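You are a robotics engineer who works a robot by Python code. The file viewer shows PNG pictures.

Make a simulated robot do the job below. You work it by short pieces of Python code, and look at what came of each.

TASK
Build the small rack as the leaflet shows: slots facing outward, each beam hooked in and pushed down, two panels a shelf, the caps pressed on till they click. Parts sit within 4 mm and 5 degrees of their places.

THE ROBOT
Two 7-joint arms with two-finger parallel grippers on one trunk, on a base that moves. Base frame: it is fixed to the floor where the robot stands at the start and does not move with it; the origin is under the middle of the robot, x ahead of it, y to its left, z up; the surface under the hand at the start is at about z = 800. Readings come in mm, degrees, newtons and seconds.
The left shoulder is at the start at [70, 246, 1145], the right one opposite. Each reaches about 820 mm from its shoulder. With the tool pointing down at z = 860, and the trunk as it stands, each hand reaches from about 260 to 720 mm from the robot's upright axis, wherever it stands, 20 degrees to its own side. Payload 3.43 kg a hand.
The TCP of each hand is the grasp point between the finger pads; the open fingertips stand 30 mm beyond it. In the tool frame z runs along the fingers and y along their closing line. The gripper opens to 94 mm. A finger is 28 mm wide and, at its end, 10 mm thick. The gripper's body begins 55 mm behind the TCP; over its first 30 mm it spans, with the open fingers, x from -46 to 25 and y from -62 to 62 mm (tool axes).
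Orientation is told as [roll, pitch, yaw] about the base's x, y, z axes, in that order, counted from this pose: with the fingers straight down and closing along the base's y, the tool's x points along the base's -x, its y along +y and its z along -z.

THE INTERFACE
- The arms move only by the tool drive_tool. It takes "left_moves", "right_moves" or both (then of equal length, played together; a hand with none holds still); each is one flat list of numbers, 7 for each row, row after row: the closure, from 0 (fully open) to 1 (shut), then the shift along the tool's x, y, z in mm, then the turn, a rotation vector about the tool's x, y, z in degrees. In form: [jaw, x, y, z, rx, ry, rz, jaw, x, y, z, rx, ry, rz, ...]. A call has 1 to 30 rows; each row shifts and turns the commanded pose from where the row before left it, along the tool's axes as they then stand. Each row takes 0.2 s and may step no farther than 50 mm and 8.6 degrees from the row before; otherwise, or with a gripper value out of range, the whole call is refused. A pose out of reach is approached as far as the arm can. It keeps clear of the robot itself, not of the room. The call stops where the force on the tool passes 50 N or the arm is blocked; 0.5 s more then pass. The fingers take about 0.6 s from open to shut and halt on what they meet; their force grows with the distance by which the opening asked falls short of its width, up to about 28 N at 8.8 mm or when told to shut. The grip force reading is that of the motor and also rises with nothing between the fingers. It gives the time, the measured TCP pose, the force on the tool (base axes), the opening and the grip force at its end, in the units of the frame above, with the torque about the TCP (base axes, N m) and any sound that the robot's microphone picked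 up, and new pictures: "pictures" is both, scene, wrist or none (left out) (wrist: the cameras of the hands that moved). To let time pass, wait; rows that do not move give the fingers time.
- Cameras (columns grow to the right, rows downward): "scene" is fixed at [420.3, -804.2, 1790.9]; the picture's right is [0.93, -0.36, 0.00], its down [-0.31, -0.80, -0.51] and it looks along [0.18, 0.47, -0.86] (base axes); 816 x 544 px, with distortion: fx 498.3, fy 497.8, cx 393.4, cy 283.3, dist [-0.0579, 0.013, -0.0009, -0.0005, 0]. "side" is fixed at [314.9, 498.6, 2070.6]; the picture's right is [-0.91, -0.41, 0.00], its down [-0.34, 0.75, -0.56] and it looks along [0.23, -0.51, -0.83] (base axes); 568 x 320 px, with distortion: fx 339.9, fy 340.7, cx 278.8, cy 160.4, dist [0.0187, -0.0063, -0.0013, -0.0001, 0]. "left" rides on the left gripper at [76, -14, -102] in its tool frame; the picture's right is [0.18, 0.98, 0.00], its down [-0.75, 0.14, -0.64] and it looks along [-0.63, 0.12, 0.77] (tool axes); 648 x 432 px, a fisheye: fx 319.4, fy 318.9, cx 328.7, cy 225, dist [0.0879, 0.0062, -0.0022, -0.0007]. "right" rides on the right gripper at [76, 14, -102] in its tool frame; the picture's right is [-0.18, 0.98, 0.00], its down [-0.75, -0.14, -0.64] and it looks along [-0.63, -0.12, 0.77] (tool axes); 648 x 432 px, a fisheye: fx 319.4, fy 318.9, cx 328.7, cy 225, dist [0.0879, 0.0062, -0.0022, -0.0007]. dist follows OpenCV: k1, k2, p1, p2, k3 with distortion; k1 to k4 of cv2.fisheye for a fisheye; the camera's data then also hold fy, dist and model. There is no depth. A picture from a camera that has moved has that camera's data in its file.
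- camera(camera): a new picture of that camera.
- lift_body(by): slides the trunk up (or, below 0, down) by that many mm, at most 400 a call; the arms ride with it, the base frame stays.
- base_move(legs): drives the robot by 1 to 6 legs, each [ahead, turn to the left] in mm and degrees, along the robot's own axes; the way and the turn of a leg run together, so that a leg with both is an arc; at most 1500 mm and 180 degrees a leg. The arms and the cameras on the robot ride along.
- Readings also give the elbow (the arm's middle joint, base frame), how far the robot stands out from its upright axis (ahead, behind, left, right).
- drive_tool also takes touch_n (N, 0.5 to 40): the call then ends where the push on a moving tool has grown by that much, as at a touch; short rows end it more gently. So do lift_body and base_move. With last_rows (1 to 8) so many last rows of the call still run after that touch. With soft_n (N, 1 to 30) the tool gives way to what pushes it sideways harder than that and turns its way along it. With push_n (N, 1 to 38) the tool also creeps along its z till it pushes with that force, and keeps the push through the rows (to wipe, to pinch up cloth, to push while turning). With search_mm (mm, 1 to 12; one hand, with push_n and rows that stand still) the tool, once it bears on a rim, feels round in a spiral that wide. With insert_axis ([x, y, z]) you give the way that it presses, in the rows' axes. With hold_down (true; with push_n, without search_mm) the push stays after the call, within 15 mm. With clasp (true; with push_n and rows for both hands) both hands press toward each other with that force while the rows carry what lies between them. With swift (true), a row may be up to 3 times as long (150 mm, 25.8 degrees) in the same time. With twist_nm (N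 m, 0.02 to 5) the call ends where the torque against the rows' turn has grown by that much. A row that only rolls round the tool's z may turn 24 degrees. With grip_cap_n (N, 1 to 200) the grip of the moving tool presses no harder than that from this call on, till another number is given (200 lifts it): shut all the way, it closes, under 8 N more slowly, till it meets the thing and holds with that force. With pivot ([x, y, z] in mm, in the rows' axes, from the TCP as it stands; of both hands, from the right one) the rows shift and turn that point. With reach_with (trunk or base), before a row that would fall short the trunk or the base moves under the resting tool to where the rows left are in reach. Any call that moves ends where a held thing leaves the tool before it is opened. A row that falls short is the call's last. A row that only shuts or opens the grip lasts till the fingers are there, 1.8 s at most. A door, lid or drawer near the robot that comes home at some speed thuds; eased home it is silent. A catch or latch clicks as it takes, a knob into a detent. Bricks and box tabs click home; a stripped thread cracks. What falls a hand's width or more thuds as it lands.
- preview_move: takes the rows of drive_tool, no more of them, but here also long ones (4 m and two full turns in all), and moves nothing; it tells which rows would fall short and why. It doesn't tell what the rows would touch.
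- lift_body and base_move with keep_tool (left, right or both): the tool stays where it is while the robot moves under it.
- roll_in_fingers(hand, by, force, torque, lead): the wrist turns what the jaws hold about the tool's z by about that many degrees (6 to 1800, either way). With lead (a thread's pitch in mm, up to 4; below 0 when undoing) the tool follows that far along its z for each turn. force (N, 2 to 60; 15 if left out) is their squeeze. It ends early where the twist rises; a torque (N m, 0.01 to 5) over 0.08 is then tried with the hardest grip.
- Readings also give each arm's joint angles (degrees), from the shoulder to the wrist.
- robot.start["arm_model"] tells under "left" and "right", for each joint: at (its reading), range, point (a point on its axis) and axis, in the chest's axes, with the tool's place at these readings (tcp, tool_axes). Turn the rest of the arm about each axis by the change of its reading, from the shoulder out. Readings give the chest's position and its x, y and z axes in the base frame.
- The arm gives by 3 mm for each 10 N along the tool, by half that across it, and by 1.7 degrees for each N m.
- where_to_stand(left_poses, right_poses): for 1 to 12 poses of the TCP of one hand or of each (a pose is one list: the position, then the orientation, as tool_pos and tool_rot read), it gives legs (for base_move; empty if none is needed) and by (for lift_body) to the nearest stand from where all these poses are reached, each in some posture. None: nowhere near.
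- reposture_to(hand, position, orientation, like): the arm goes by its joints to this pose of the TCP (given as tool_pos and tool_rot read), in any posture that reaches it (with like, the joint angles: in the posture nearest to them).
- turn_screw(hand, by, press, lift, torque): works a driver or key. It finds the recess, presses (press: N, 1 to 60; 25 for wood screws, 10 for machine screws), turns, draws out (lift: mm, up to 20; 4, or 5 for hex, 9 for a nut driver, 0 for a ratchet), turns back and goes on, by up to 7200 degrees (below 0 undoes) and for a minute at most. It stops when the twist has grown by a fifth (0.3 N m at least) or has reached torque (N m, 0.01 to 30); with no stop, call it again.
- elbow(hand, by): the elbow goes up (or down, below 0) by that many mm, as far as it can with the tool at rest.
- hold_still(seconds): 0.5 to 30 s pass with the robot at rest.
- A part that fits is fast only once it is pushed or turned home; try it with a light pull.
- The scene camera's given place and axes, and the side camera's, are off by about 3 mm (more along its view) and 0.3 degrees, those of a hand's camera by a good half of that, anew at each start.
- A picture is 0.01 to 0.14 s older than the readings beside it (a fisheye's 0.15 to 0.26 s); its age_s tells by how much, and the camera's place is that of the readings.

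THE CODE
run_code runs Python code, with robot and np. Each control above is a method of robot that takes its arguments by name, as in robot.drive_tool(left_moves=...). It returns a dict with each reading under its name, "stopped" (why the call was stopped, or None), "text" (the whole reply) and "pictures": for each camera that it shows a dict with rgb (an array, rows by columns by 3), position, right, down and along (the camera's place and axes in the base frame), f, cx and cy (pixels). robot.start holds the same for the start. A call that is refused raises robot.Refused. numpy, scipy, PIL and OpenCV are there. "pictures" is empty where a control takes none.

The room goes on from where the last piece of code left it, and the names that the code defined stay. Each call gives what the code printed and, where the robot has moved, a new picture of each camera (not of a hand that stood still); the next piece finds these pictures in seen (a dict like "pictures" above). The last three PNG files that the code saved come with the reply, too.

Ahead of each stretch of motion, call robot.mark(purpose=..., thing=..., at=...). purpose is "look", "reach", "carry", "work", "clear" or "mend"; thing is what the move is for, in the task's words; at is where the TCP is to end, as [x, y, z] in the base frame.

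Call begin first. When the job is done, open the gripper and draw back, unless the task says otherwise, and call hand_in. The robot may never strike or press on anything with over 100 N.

Request:
begin()

```text
The code runs in /workdir/runs/start0.
t: 0.0
left_tool_pos: [551.0, -7.2, 1156.7]
left_tool_rot: [0.0, 0.0, 0.0]
left_wrist_force: [0.4, 0.1, 0.2]
left_moment: [0.01, -0.01, -0.03]
left_opening: 94.1
left_grasp_force: 0.0
left_joint angles: [136.1, -5.8, 44.6, 55.8, 7.5, -105.6, 72.9]
left_elbow: [282.7, 194.9, 1336.4]
right_tool_pos: [309.0, -404.9, 1083.8]
right_tool_rot: [0.0, 0.0, -0.1]
right_wrist_force: [-0.3, 0.3, 0.6]
right_moment: [-0.02, -0.02, -0.01]
right_opening: 94.0
right_grasp_force: 0.1
right_joint angles: [123.7, 103.5, 85.2, 131.4, -9.0, -156.5, 98.7]
right_elbow: [37.1, -534.9, 1123.3]
trunk travel left (down, up): [-725.0, 115.0]
robot x, y, heading: [0.7, -3.1, -0.0]
stands out: [606.0, 272.0, 309.0, 600.0]
chest position: [-0.4, -0.4, 1145.5]
chest axes: [[1.0, 0.0, -0.0001], [0.0, 1.0, 0.0002], [0.0001, -0.0002, 1.0]]
at 0 s; pictures: scene, right, left, side
```

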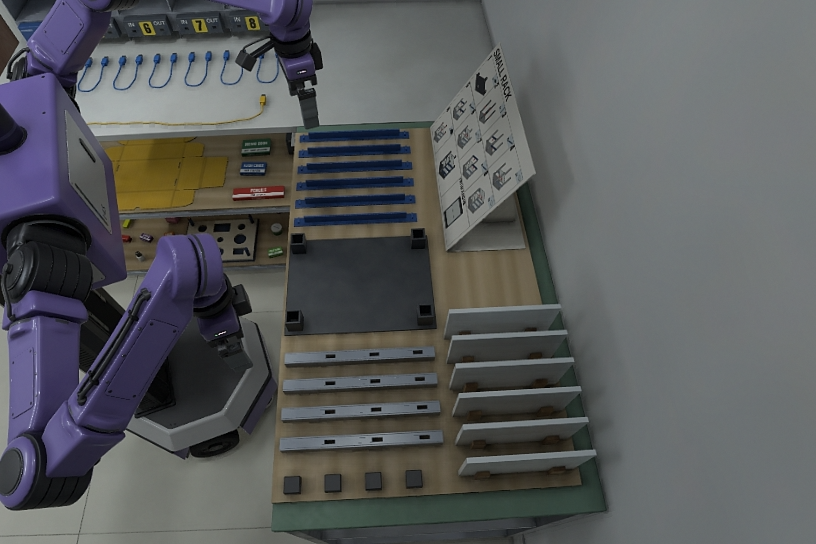

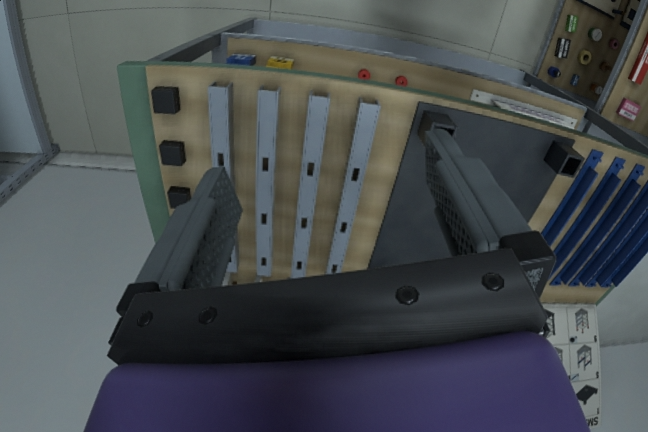

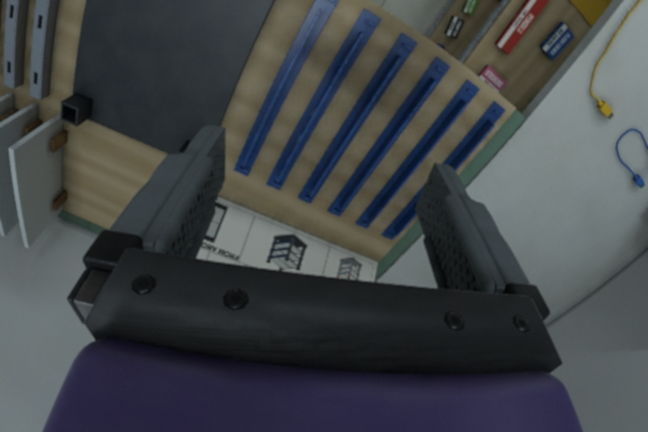

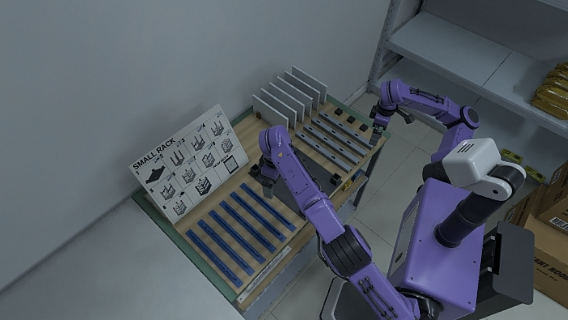

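```python
import cv2, os, json
from PIL import Image
print(robot.start.keys())
print(robot.start['arm_model'])
for k,v in robot.start['pictures'].items():
    print(k,{kk:(vv if kk!='rgb' else vv.shape) for kk,vv in v.items()})
S0=robot.start['pictures']
def crop(p,x0,y0,x1,y1,s=4,name='c.png',rot=0):
    im=p['rgb'] if isinstance(p,dict) else p
    c=cv2.resize(im[y0:y1,x0:x1],None,fx=s,fy=s,interpolation=cv2.INTER_CUBIC)
    if rot: c=np.rot90(c,rot)
    Image.fromarray(c).save(name)
crop(S0['scene'],420,35,550,260,6,'a.png',1)
crop(S0['side'],120,95,260,230,8,'b.png')
crop(S0['scene'],265,110,610,520,3,'c.png')
```

```text
dict_keys(['stopped', 'text', 't', 'left_tool_pos', 'left_tool_rot', 'left_wrist_force', 'left_moment', 'left_opening', 'left_grasp_force', 'left_joint angles', 'left_elbow', 'right_tool_pos', 'right_tool_rot', 'right_wrist_force', 'right_moment', 'right_opening', 'right_grasp_force', 'right_joint angles', 'right_elbow', 'trunk travel left (down, up)', 'robot x, y, heading', 'stands out', 'chest position', 'chest axes', 'pictures', 'arm_model'])
{'left': {'at': [136.1, -5.84, 44.62, 55.85, 7.55, -105.56, 72.87], 'range': [[-66.0, 170.0], [-23.0, 147.0], [-147.0, 147.0], [2.0, 144.0], [-164.0, 164.0], [-164.0, 164.0], [-172.0, 172.0]], 'point': [[69.9, 177.3, 0.0], [69.9, 246.5, 0.0], [129.8, 237.7, 62.3], [283.3, 196.4, 191.4], [375.0, 137.5, 212.9], [550.3, -7.0, 201.9], [550.3, -7.0, 146.9]], 'axis': [[0.0, -1.0, 0.0002], [-0.7206, 0.0001, 0.6933], [-0.6897, 0.1015, -0.7169], [0.5564, 0.708, -0.435], [-0.7707, 0.6354, 0.0484], [-0.8278, -0.2549, 0.4998], [-0.0005, 0.0003, 1.0]], 'slides': [False, False, False, False, False, False, False], 'tcp': [550.4, -7.0, 11.9], 'tool_axes': [[-1.0, 0.0, -0.0005], [0.0, 1.0, -0.0003], [0.0005, -0.0003, -1.0]]},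 'right': {'at': [123.72, 103.52, 85.23, 131.4, -8.98, -156.46, 98.72], 'range': [[-66.0, 170.0], [-23.0, 147.0], [-147.0, 147.0], [2.0, 144.0], [-164.0, 164.0], [-164.0, 164.0], [-172.0, 172.0]], 'point': [[69.9, -176.8, 0.1], [69.9, -246.0, 0.1], [53.0, -330.5, -11.1], [38.8, -534.5, -23.5], [133.4, -510.6, 29.6], [308.0, -404.0, 129.1], [308.0, -404.1, 74.1]], 'axis': [[0.0, -1.0, 0.0002], [0.5553, -0.0002, -0.8317], [-0.1945, -0.9723, -0.1296], [-0.486, -0.0193, 0.8737], [0.7677, 0.4683, 0.4374], [0.8561, 0.1314, -0.4998], [0.0005, -0.0005, -1.0]], 'slides': [False, False, False, False, False, False, False], 'tcp': [308.1, -404.1, -60.9], 'tool_axes': [[-1.0, -0.0003, -0.0005], [-0.0003, 1.0, -0.0005], [0.0005, -0.0005, -1.0]]}}
scene {'position': array([ 420.3, -804.2, 1790.9]), 'right': array([ 0.9311, -0.3649,  0.    ]), 'down': array([-0.3148, -0.8034, -0.5054]), 'along': array([ 0.1844,  0.4706, -0.8629]), 'f': 498.3, 'cx': 393.4, 'cy': 283.3, 'fy': 497.8, 'dist': array([-0.0579,  0.013 , -0.0009, -0.0005,  0.    ]), 'model': 'radial', 'age_s': 0.028, 'rgb': (544, 816, 3)}
right {'position': array([ 232.3, -390. , 1185.4]), 'right': array([1.833e-01, 9.831e-01, 1.000e-04]), 'down': array([ 0.7529, -0.1404,  0.643 ]), 'along': array([ 0.6322, -0.1177, -0.7658]), 'f': 319.4, 'cx': 328.7, 'cy': 225.0, 'fy': 318.9, 'dist': array([ 0.0879,  0.0062, -0.0022, -0.0007]), 'model': 'fisheye', 'age_s': 0.184, 'rgb': (432, 648, 3)}
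left {'position': array([ 475. ,  -21.1, 1260.1]), 'right': array([-1.842e-01,  9.829e-01, -9.000e-04]), 'down': array([0.7535, 0.1419, 0.642 ]), 'along': array([ 0.6311,  0.1176, -0.7667]), 'f': 319.4, 'cx': 328.7, 'cy': 225.0, 'fy': 318.9, 'dist': array([ 0.0879,  0.0062, -0.0022, -0.0007]), 'model': 'fisheye', 'age_s': 0.179, 'rgb': (432, 648, 3)}
side {'position': array([ 314.9,  498.6, 2070.6]), 'right': array([-0.9114, -0.4115,  0.    ]), 'down': array([-0.3398,  0.7526, -0.5641]), 'along': array([ 0.2321, -0.5141, -0.8257]), 'f': 339.9, 'cx': 278.8, 'cy': 160.4, 'fy': 340.7, 'dist': array([ 0.0187, -0.0063, -0.0013, -0.0001,  0.    ]), 'model': 'radial', 'age_s': 0.031, 'rgb': (320, 568, 3)}
at 0 s; pictures: a.png, b.png, c.png
```

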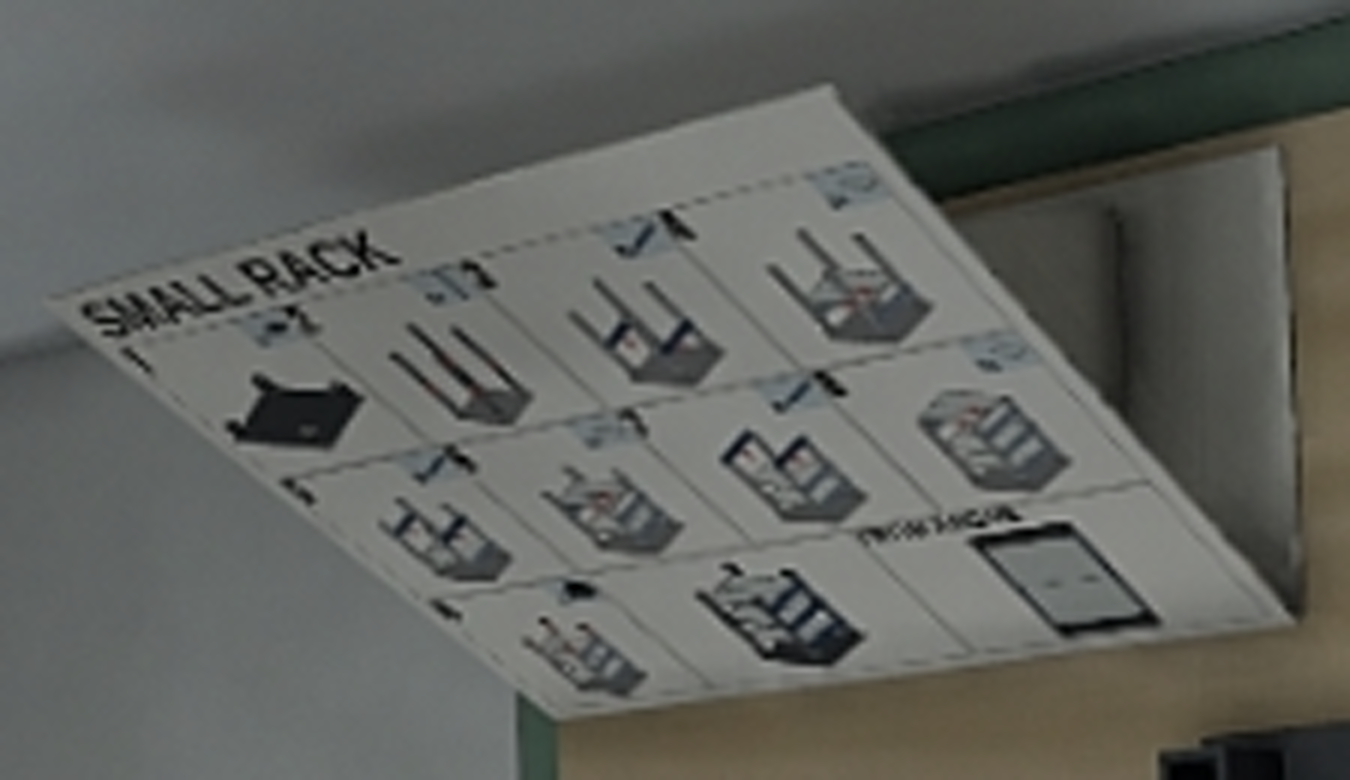

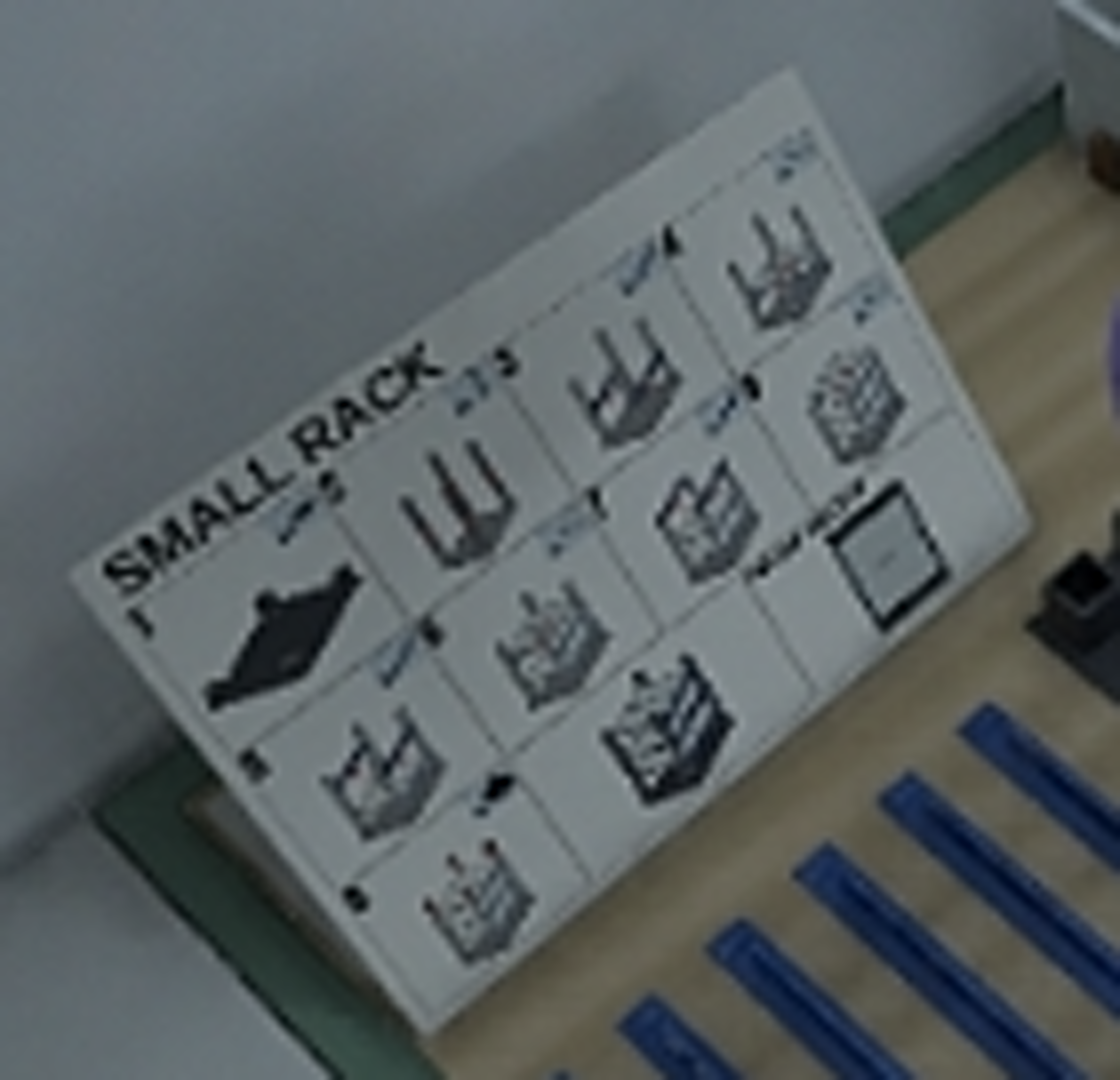

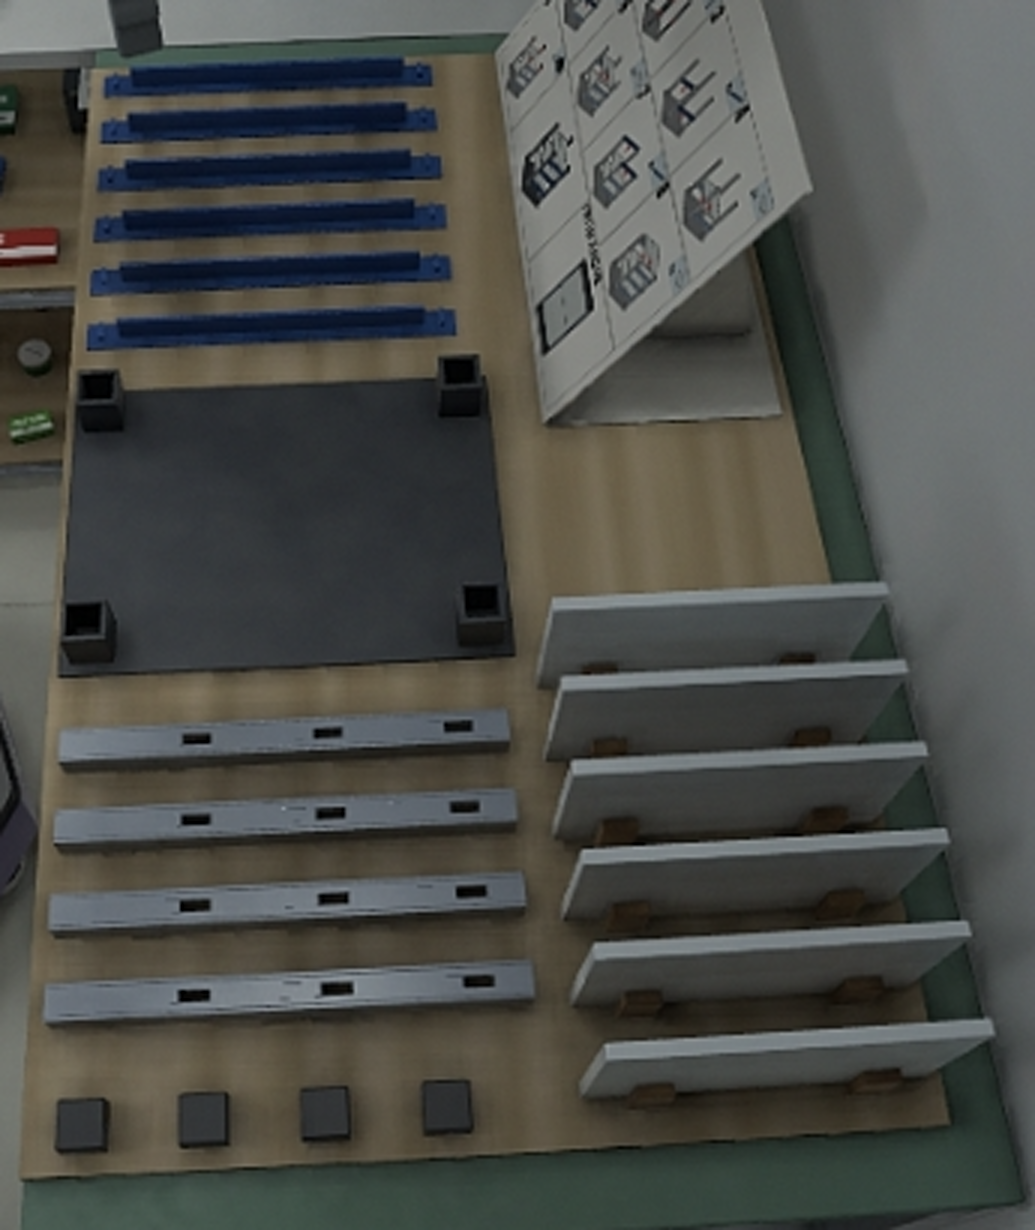

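```python
from scipy.spatial.transform import Rotation as Rot
from scipy.optimize import least_squares
def camR(p): return np.array([p['right'],p['down'],p['along']],float)
def proj(p,P):
    P=np.asarray(P,float); sh=P.shape[:-1]; P=P.reshape(-1,3)
    C=(P-p['position'])@camR(p).T
    d=p['dist']
    if p['model']=='fisheye':
        r=np.hypot(C[:,0],C[:,1]); th=np.arctan2(r,C[:,2])
        td=th*(1+d[0]*th**2+d[1]*th**4+d[2]*th**6+d[3]*th**8)
        s=td/np.maximum(r,1e-9)
        x=C[:,0]*s;y=C[:,1]*s
    else:
        a=C[:,0]/C[:,2];b=C[:,1]/C[:,2];r2=a*a+b*b
        k=1+d[0]*r2+d[1]*r2**2+d[4]*r2**3
        x=a*k+2*d[2]*a*b+d[3]*(r2+2*a*a); y=b*k+d[2]*(r2+2*b*b)+2*d[3]*a*b
    return np.stack([p['f']*x+p['cx'],p['fy']*y+p['cy']],-1).reshape(sh+(2,))
def ray(p,uv):
    uv=np.asarray(uv,float); sh=uv.shape[:-1]; uv=uv.reshape(-1,2)
    x=(uv[:,0]-p['cx'])/p['f'];y=(uv[:,1]-p['cy'])/p['fy'];d=p['dist']
    if p['model']=='fisheye':
        td=np.hypot(x,y);th=td.copy()
        for i in range(20):
            f=th*(1+d[0]*th**2+d[1]*th**4+d[2]*th**6+d[3]*th**8)-td
            th-=f/(1+3*d[0]*th**2+5*d[1]*th**4+7*d[2]*th**6+9*d[3]*th**8)
        s=np.sin(th)/np.maximum(td,1e-9)
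        C=np.stack([x*s,y*s,np.cos(th)],-1)
    else:
        a=x.copy();b=y.copy()
        for i in range(30):
            r2=a*a+b*b;k=1+d[0]*r2+d[1]*r2**2+d[4]*r2**3
            a=(x-(2*d[2]*a*b+d[3]*(r2+2*a*a)))/k; b=(y-(d[2]*(r2+2*b*b)+2*d[3]*a*b))/k
        C=np.stack([a,b,np.ones_like(a)],-1);C/=np.linalg.norm(C,axis=1)[:,None]
    return (C@camR(p)).reshape(sh+(3,))
def onz(p,uv,z):
    r=ray(p,uv);t=(z-p['position'][2])/r[...,2]
    return p['position']+r*t[...,None]
def onplane(p,uv,P0,n):
    r=ray(p,uv);n=np.asarray(n,float);t=((np.asarray(P0)-p['position'])@n)/(r@n)
    return p['position']+r*np.asarray(t)[...,None]
def tri(obs):
    A=np.zeros((3,3));b=np.zeros(3)
    for p,uv in obs:
        r=ray(p,uv);M=np.eye(3)-np.outer(r,r);A+=M;b+=M@p['position']
    X=np.linalg.solve(A,b)
    return X,[np.round(proj(p,X)-uv,1) for p,uv in obs]
def rect(p,O,U,V,w,h,s):
    u,v=np.meshgrid(np.arange(int(w*s))/s,np.arange(int(h*s))/s)
    P=np.asarray(O,float)+u[...,None]*np.asarray(U,float)+v[...,None]*np.asarray(V,float)
    m=proj(p,P).astype(np.float32)
    return cv2.remap(p['rgb'],m[...,0],m[...,1],cv2.INTER_CUBIC)
def avgcam(name,n=8):
    ims=[]
    for i in range(n):
        p=robot.camera(camera=name)['pictures'][name]; ims.append(p['rgb'].astype(np.float32))
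    p=dict(p);p['rgb']=np.clip(np.mean(ims,0),0,255).astype(np.uint8);return p
A0={k:avgcam(k,8) for k in ['scene','side','left','right']}
# leaflet corners
sc=A0['scene'];sd=A0['side']
def a2s(x,y): return (550-(y+.5)/6-.5, 35+(x+.5)/6-.5)
def b2s(x,y): return (120+(x+.5)/8-.5,95+(y+.5)/8-.5)
cs=[]
for a,b in [((48,300),(70,572)),((833,86),(792,68)),((1297,622),(1033,524)),((556,720),(428,1034))]:
    X,e=tri([(sc,a2s(*a)),(sd,b2s(*b))]);print(X,e);cs.append(X)
cs=np.array(cs)
U=cs[1]-cs[0];w=np.linalg.norm(U);U/=w;V=cs[3]-cs[0];h=np.linalg.norm(V);V/=h
print(w,h,U,V)
Image.fromarray(rect(sc,cs[0],U,V,w,h,3.5)).save('a.png')
Image.fromarray(rect(sd,cs[0],U,V,w,h,3.5)).save('b.png')
```

```text
[1058.78241252  118.05789803 1072.56839211] [array([ 2. , -1.7]), array([1.4, 1.1])]
[ 927.59071865 -278.00876714 1067.94071809] [array([ 2. , -1.3]), array([0.9, 0.7])]
[ 785.40803856 -230.22966697  811.1097157 ] [array([ 2.6, -1.5]), array([1.4, 0.8])]
[916.52665071 166.92999169 814.11734768] [array([ 2.3, -1.5]), array([1.7, 1.1])]
417.254693403302 299.0353251321181 [-0.31441634 -0.9492204  -0.01109077] [-0.47571558  0.16343251 -0.86428265]
at 0 s; pictures: a.png, b.png
```

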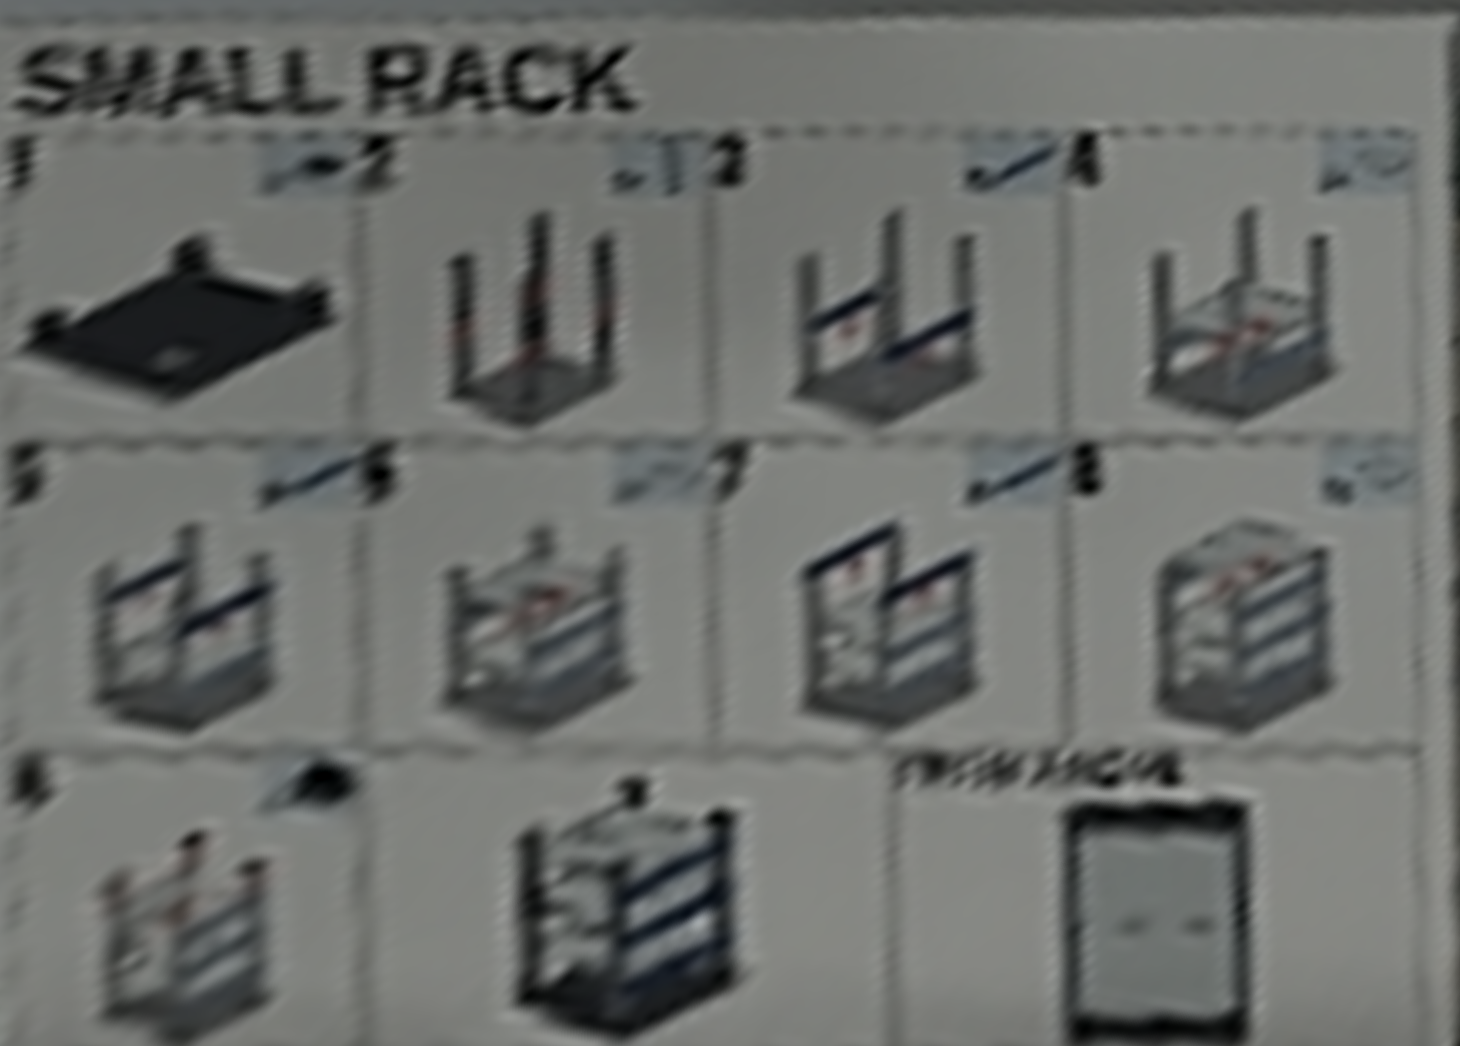

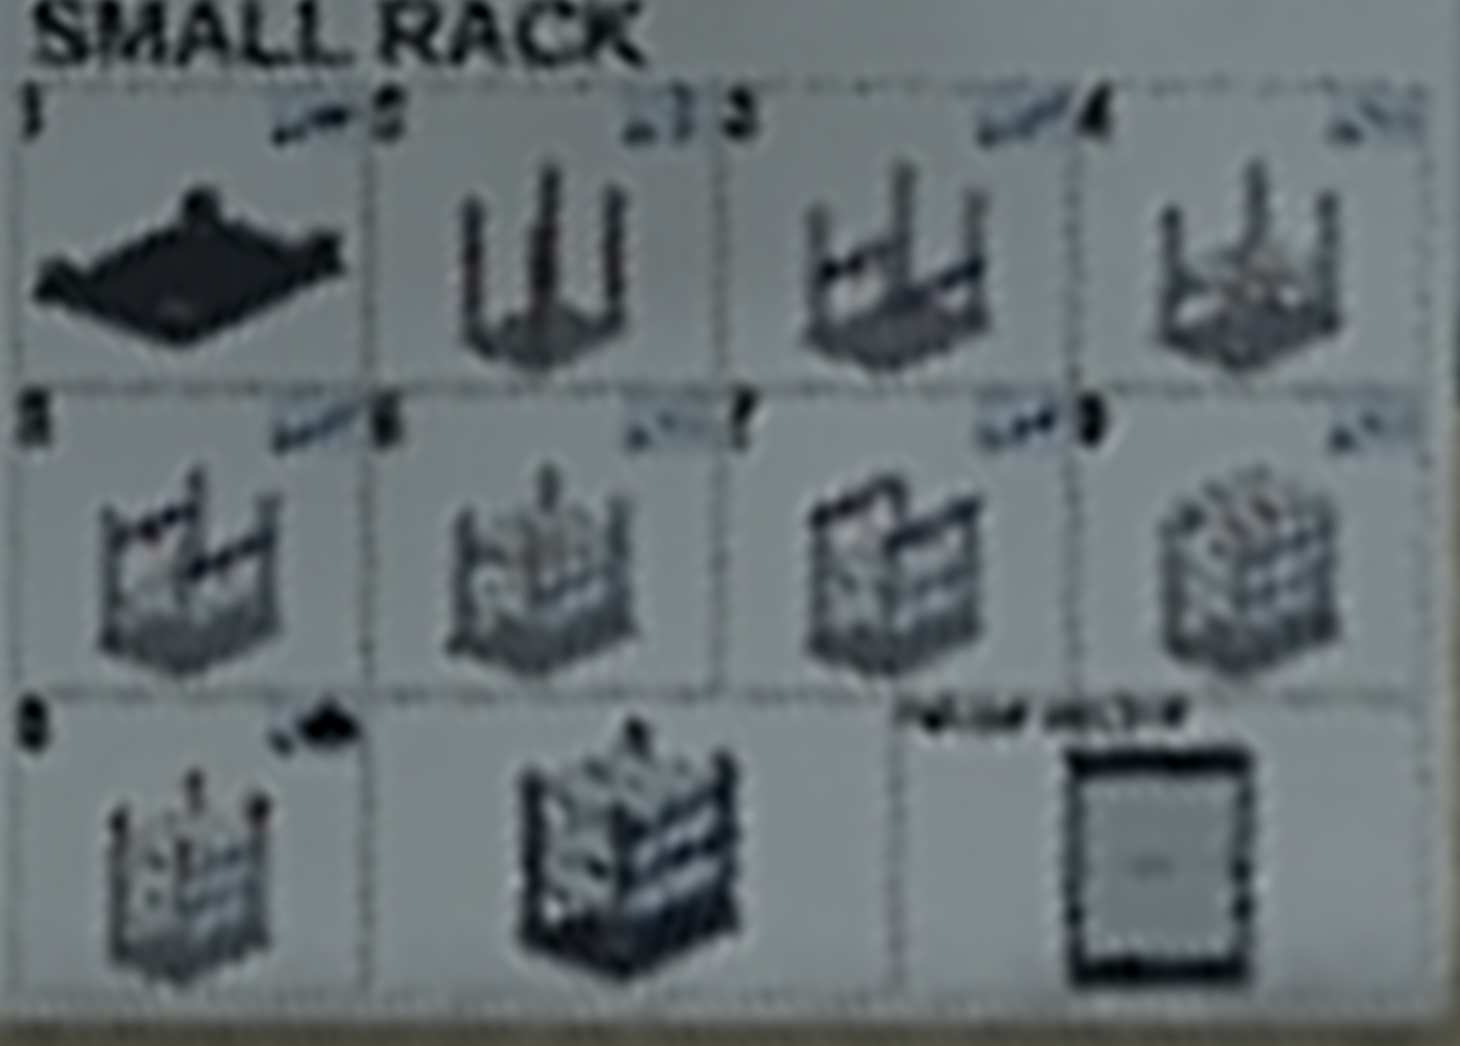

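```python
crop(A0['scene'],275,220,445,345,8,'a.png')
crop(A0['scene'],290,120,430,235,10,'b.png')
crop(A0['right'],130,70,648,300,3,'c.png')
```

```text
at 0 s; pictures: a.png, b.png, c.png
```

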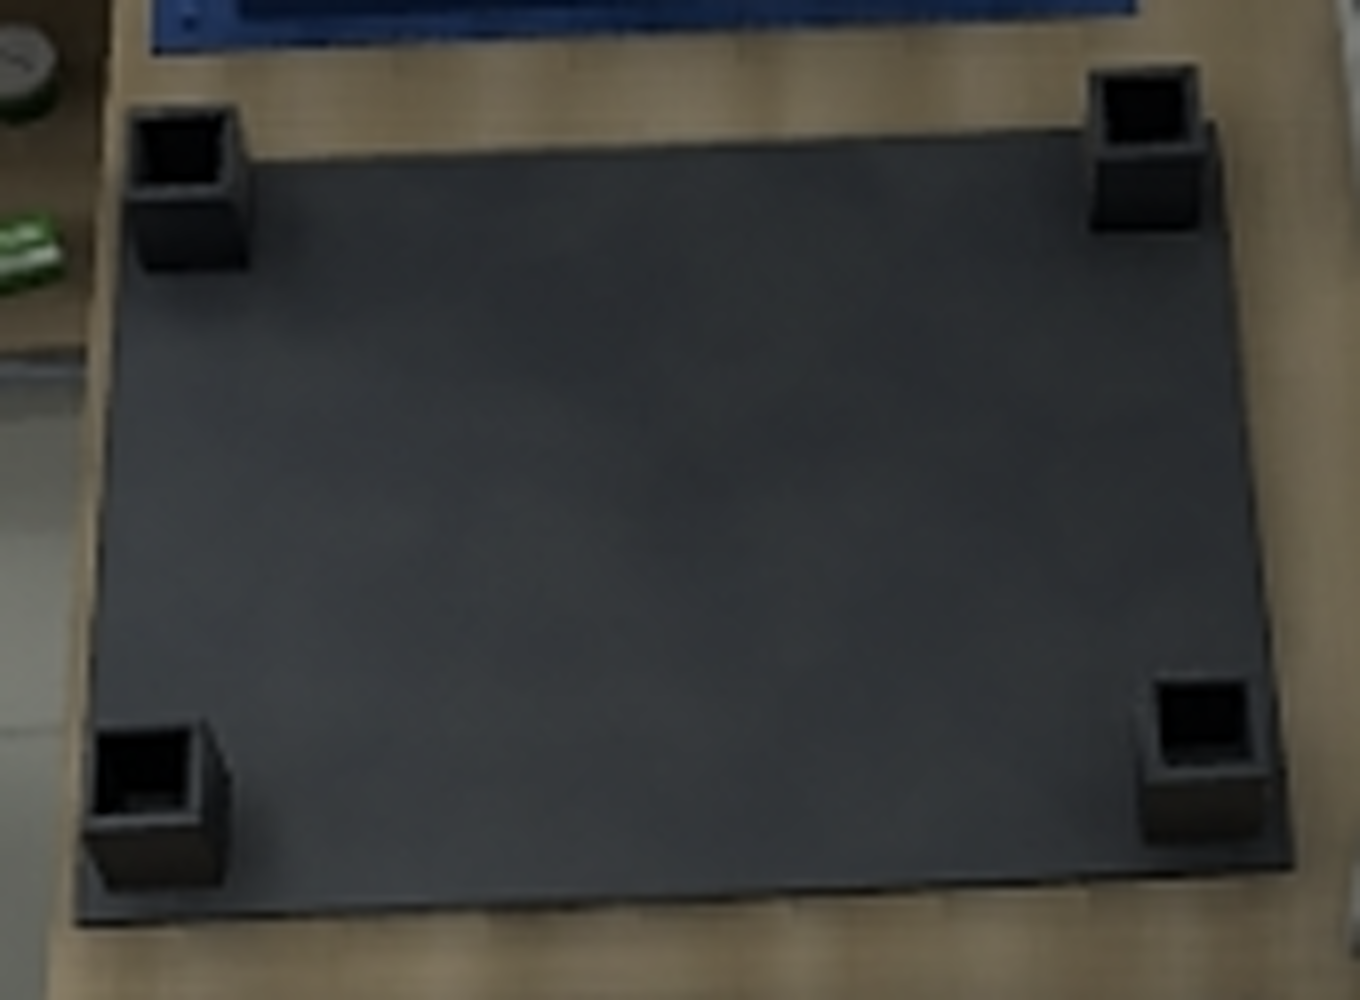

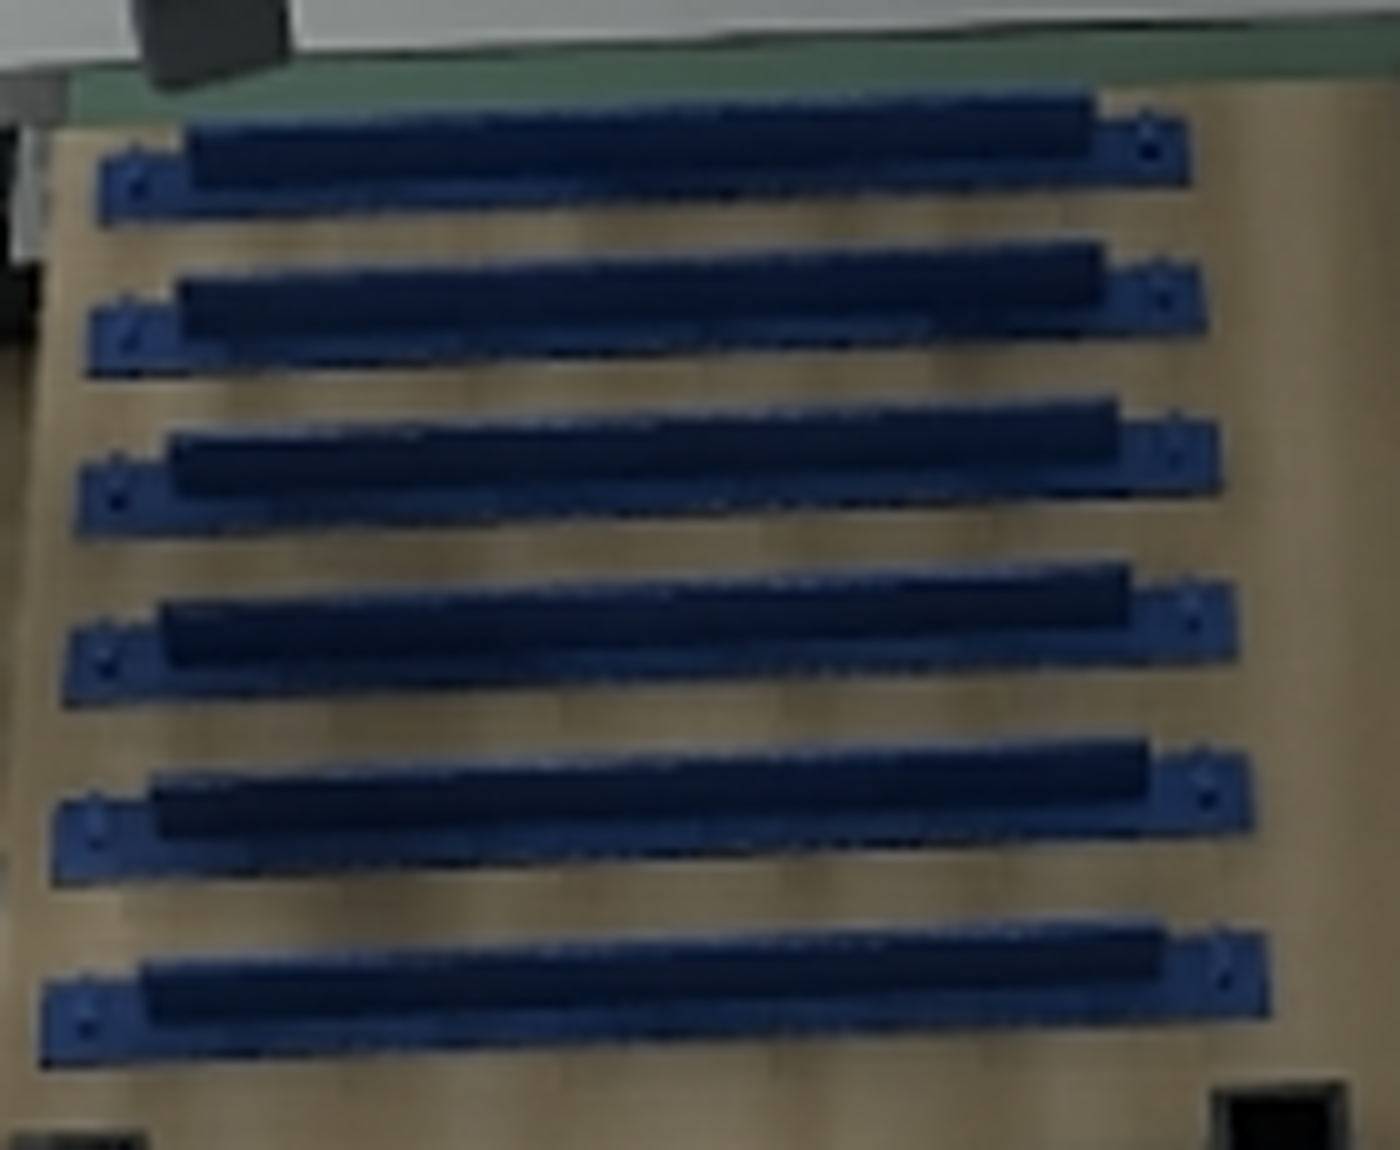

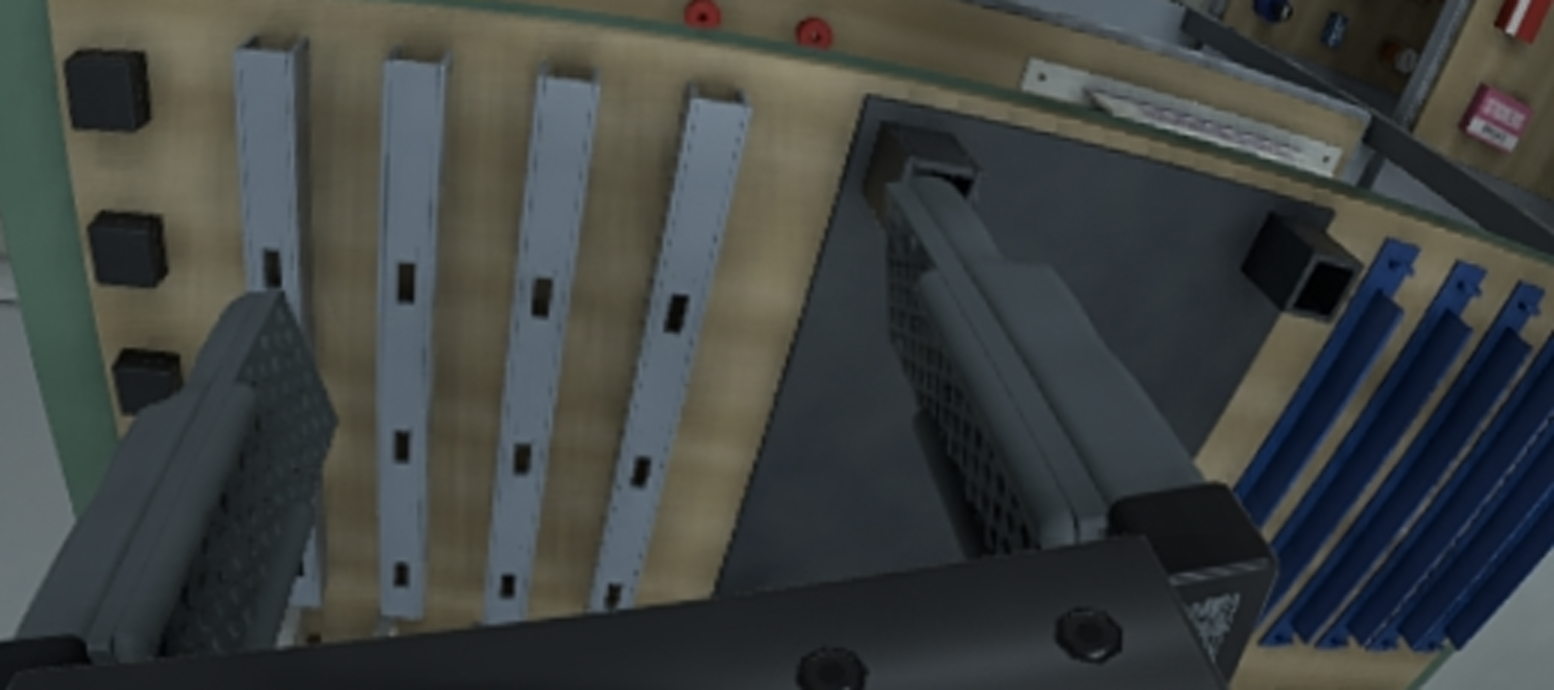

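```python
crop(A0['left'],200,0,530,260,4,'a.png')
crop(A0['side'],170,55,400,300,5,'b.png')
crop(A0['scene'],430,290,610,490,7,'c.png')
```

```text
at 0 s; pictures: a.png, b.png, c.png
```

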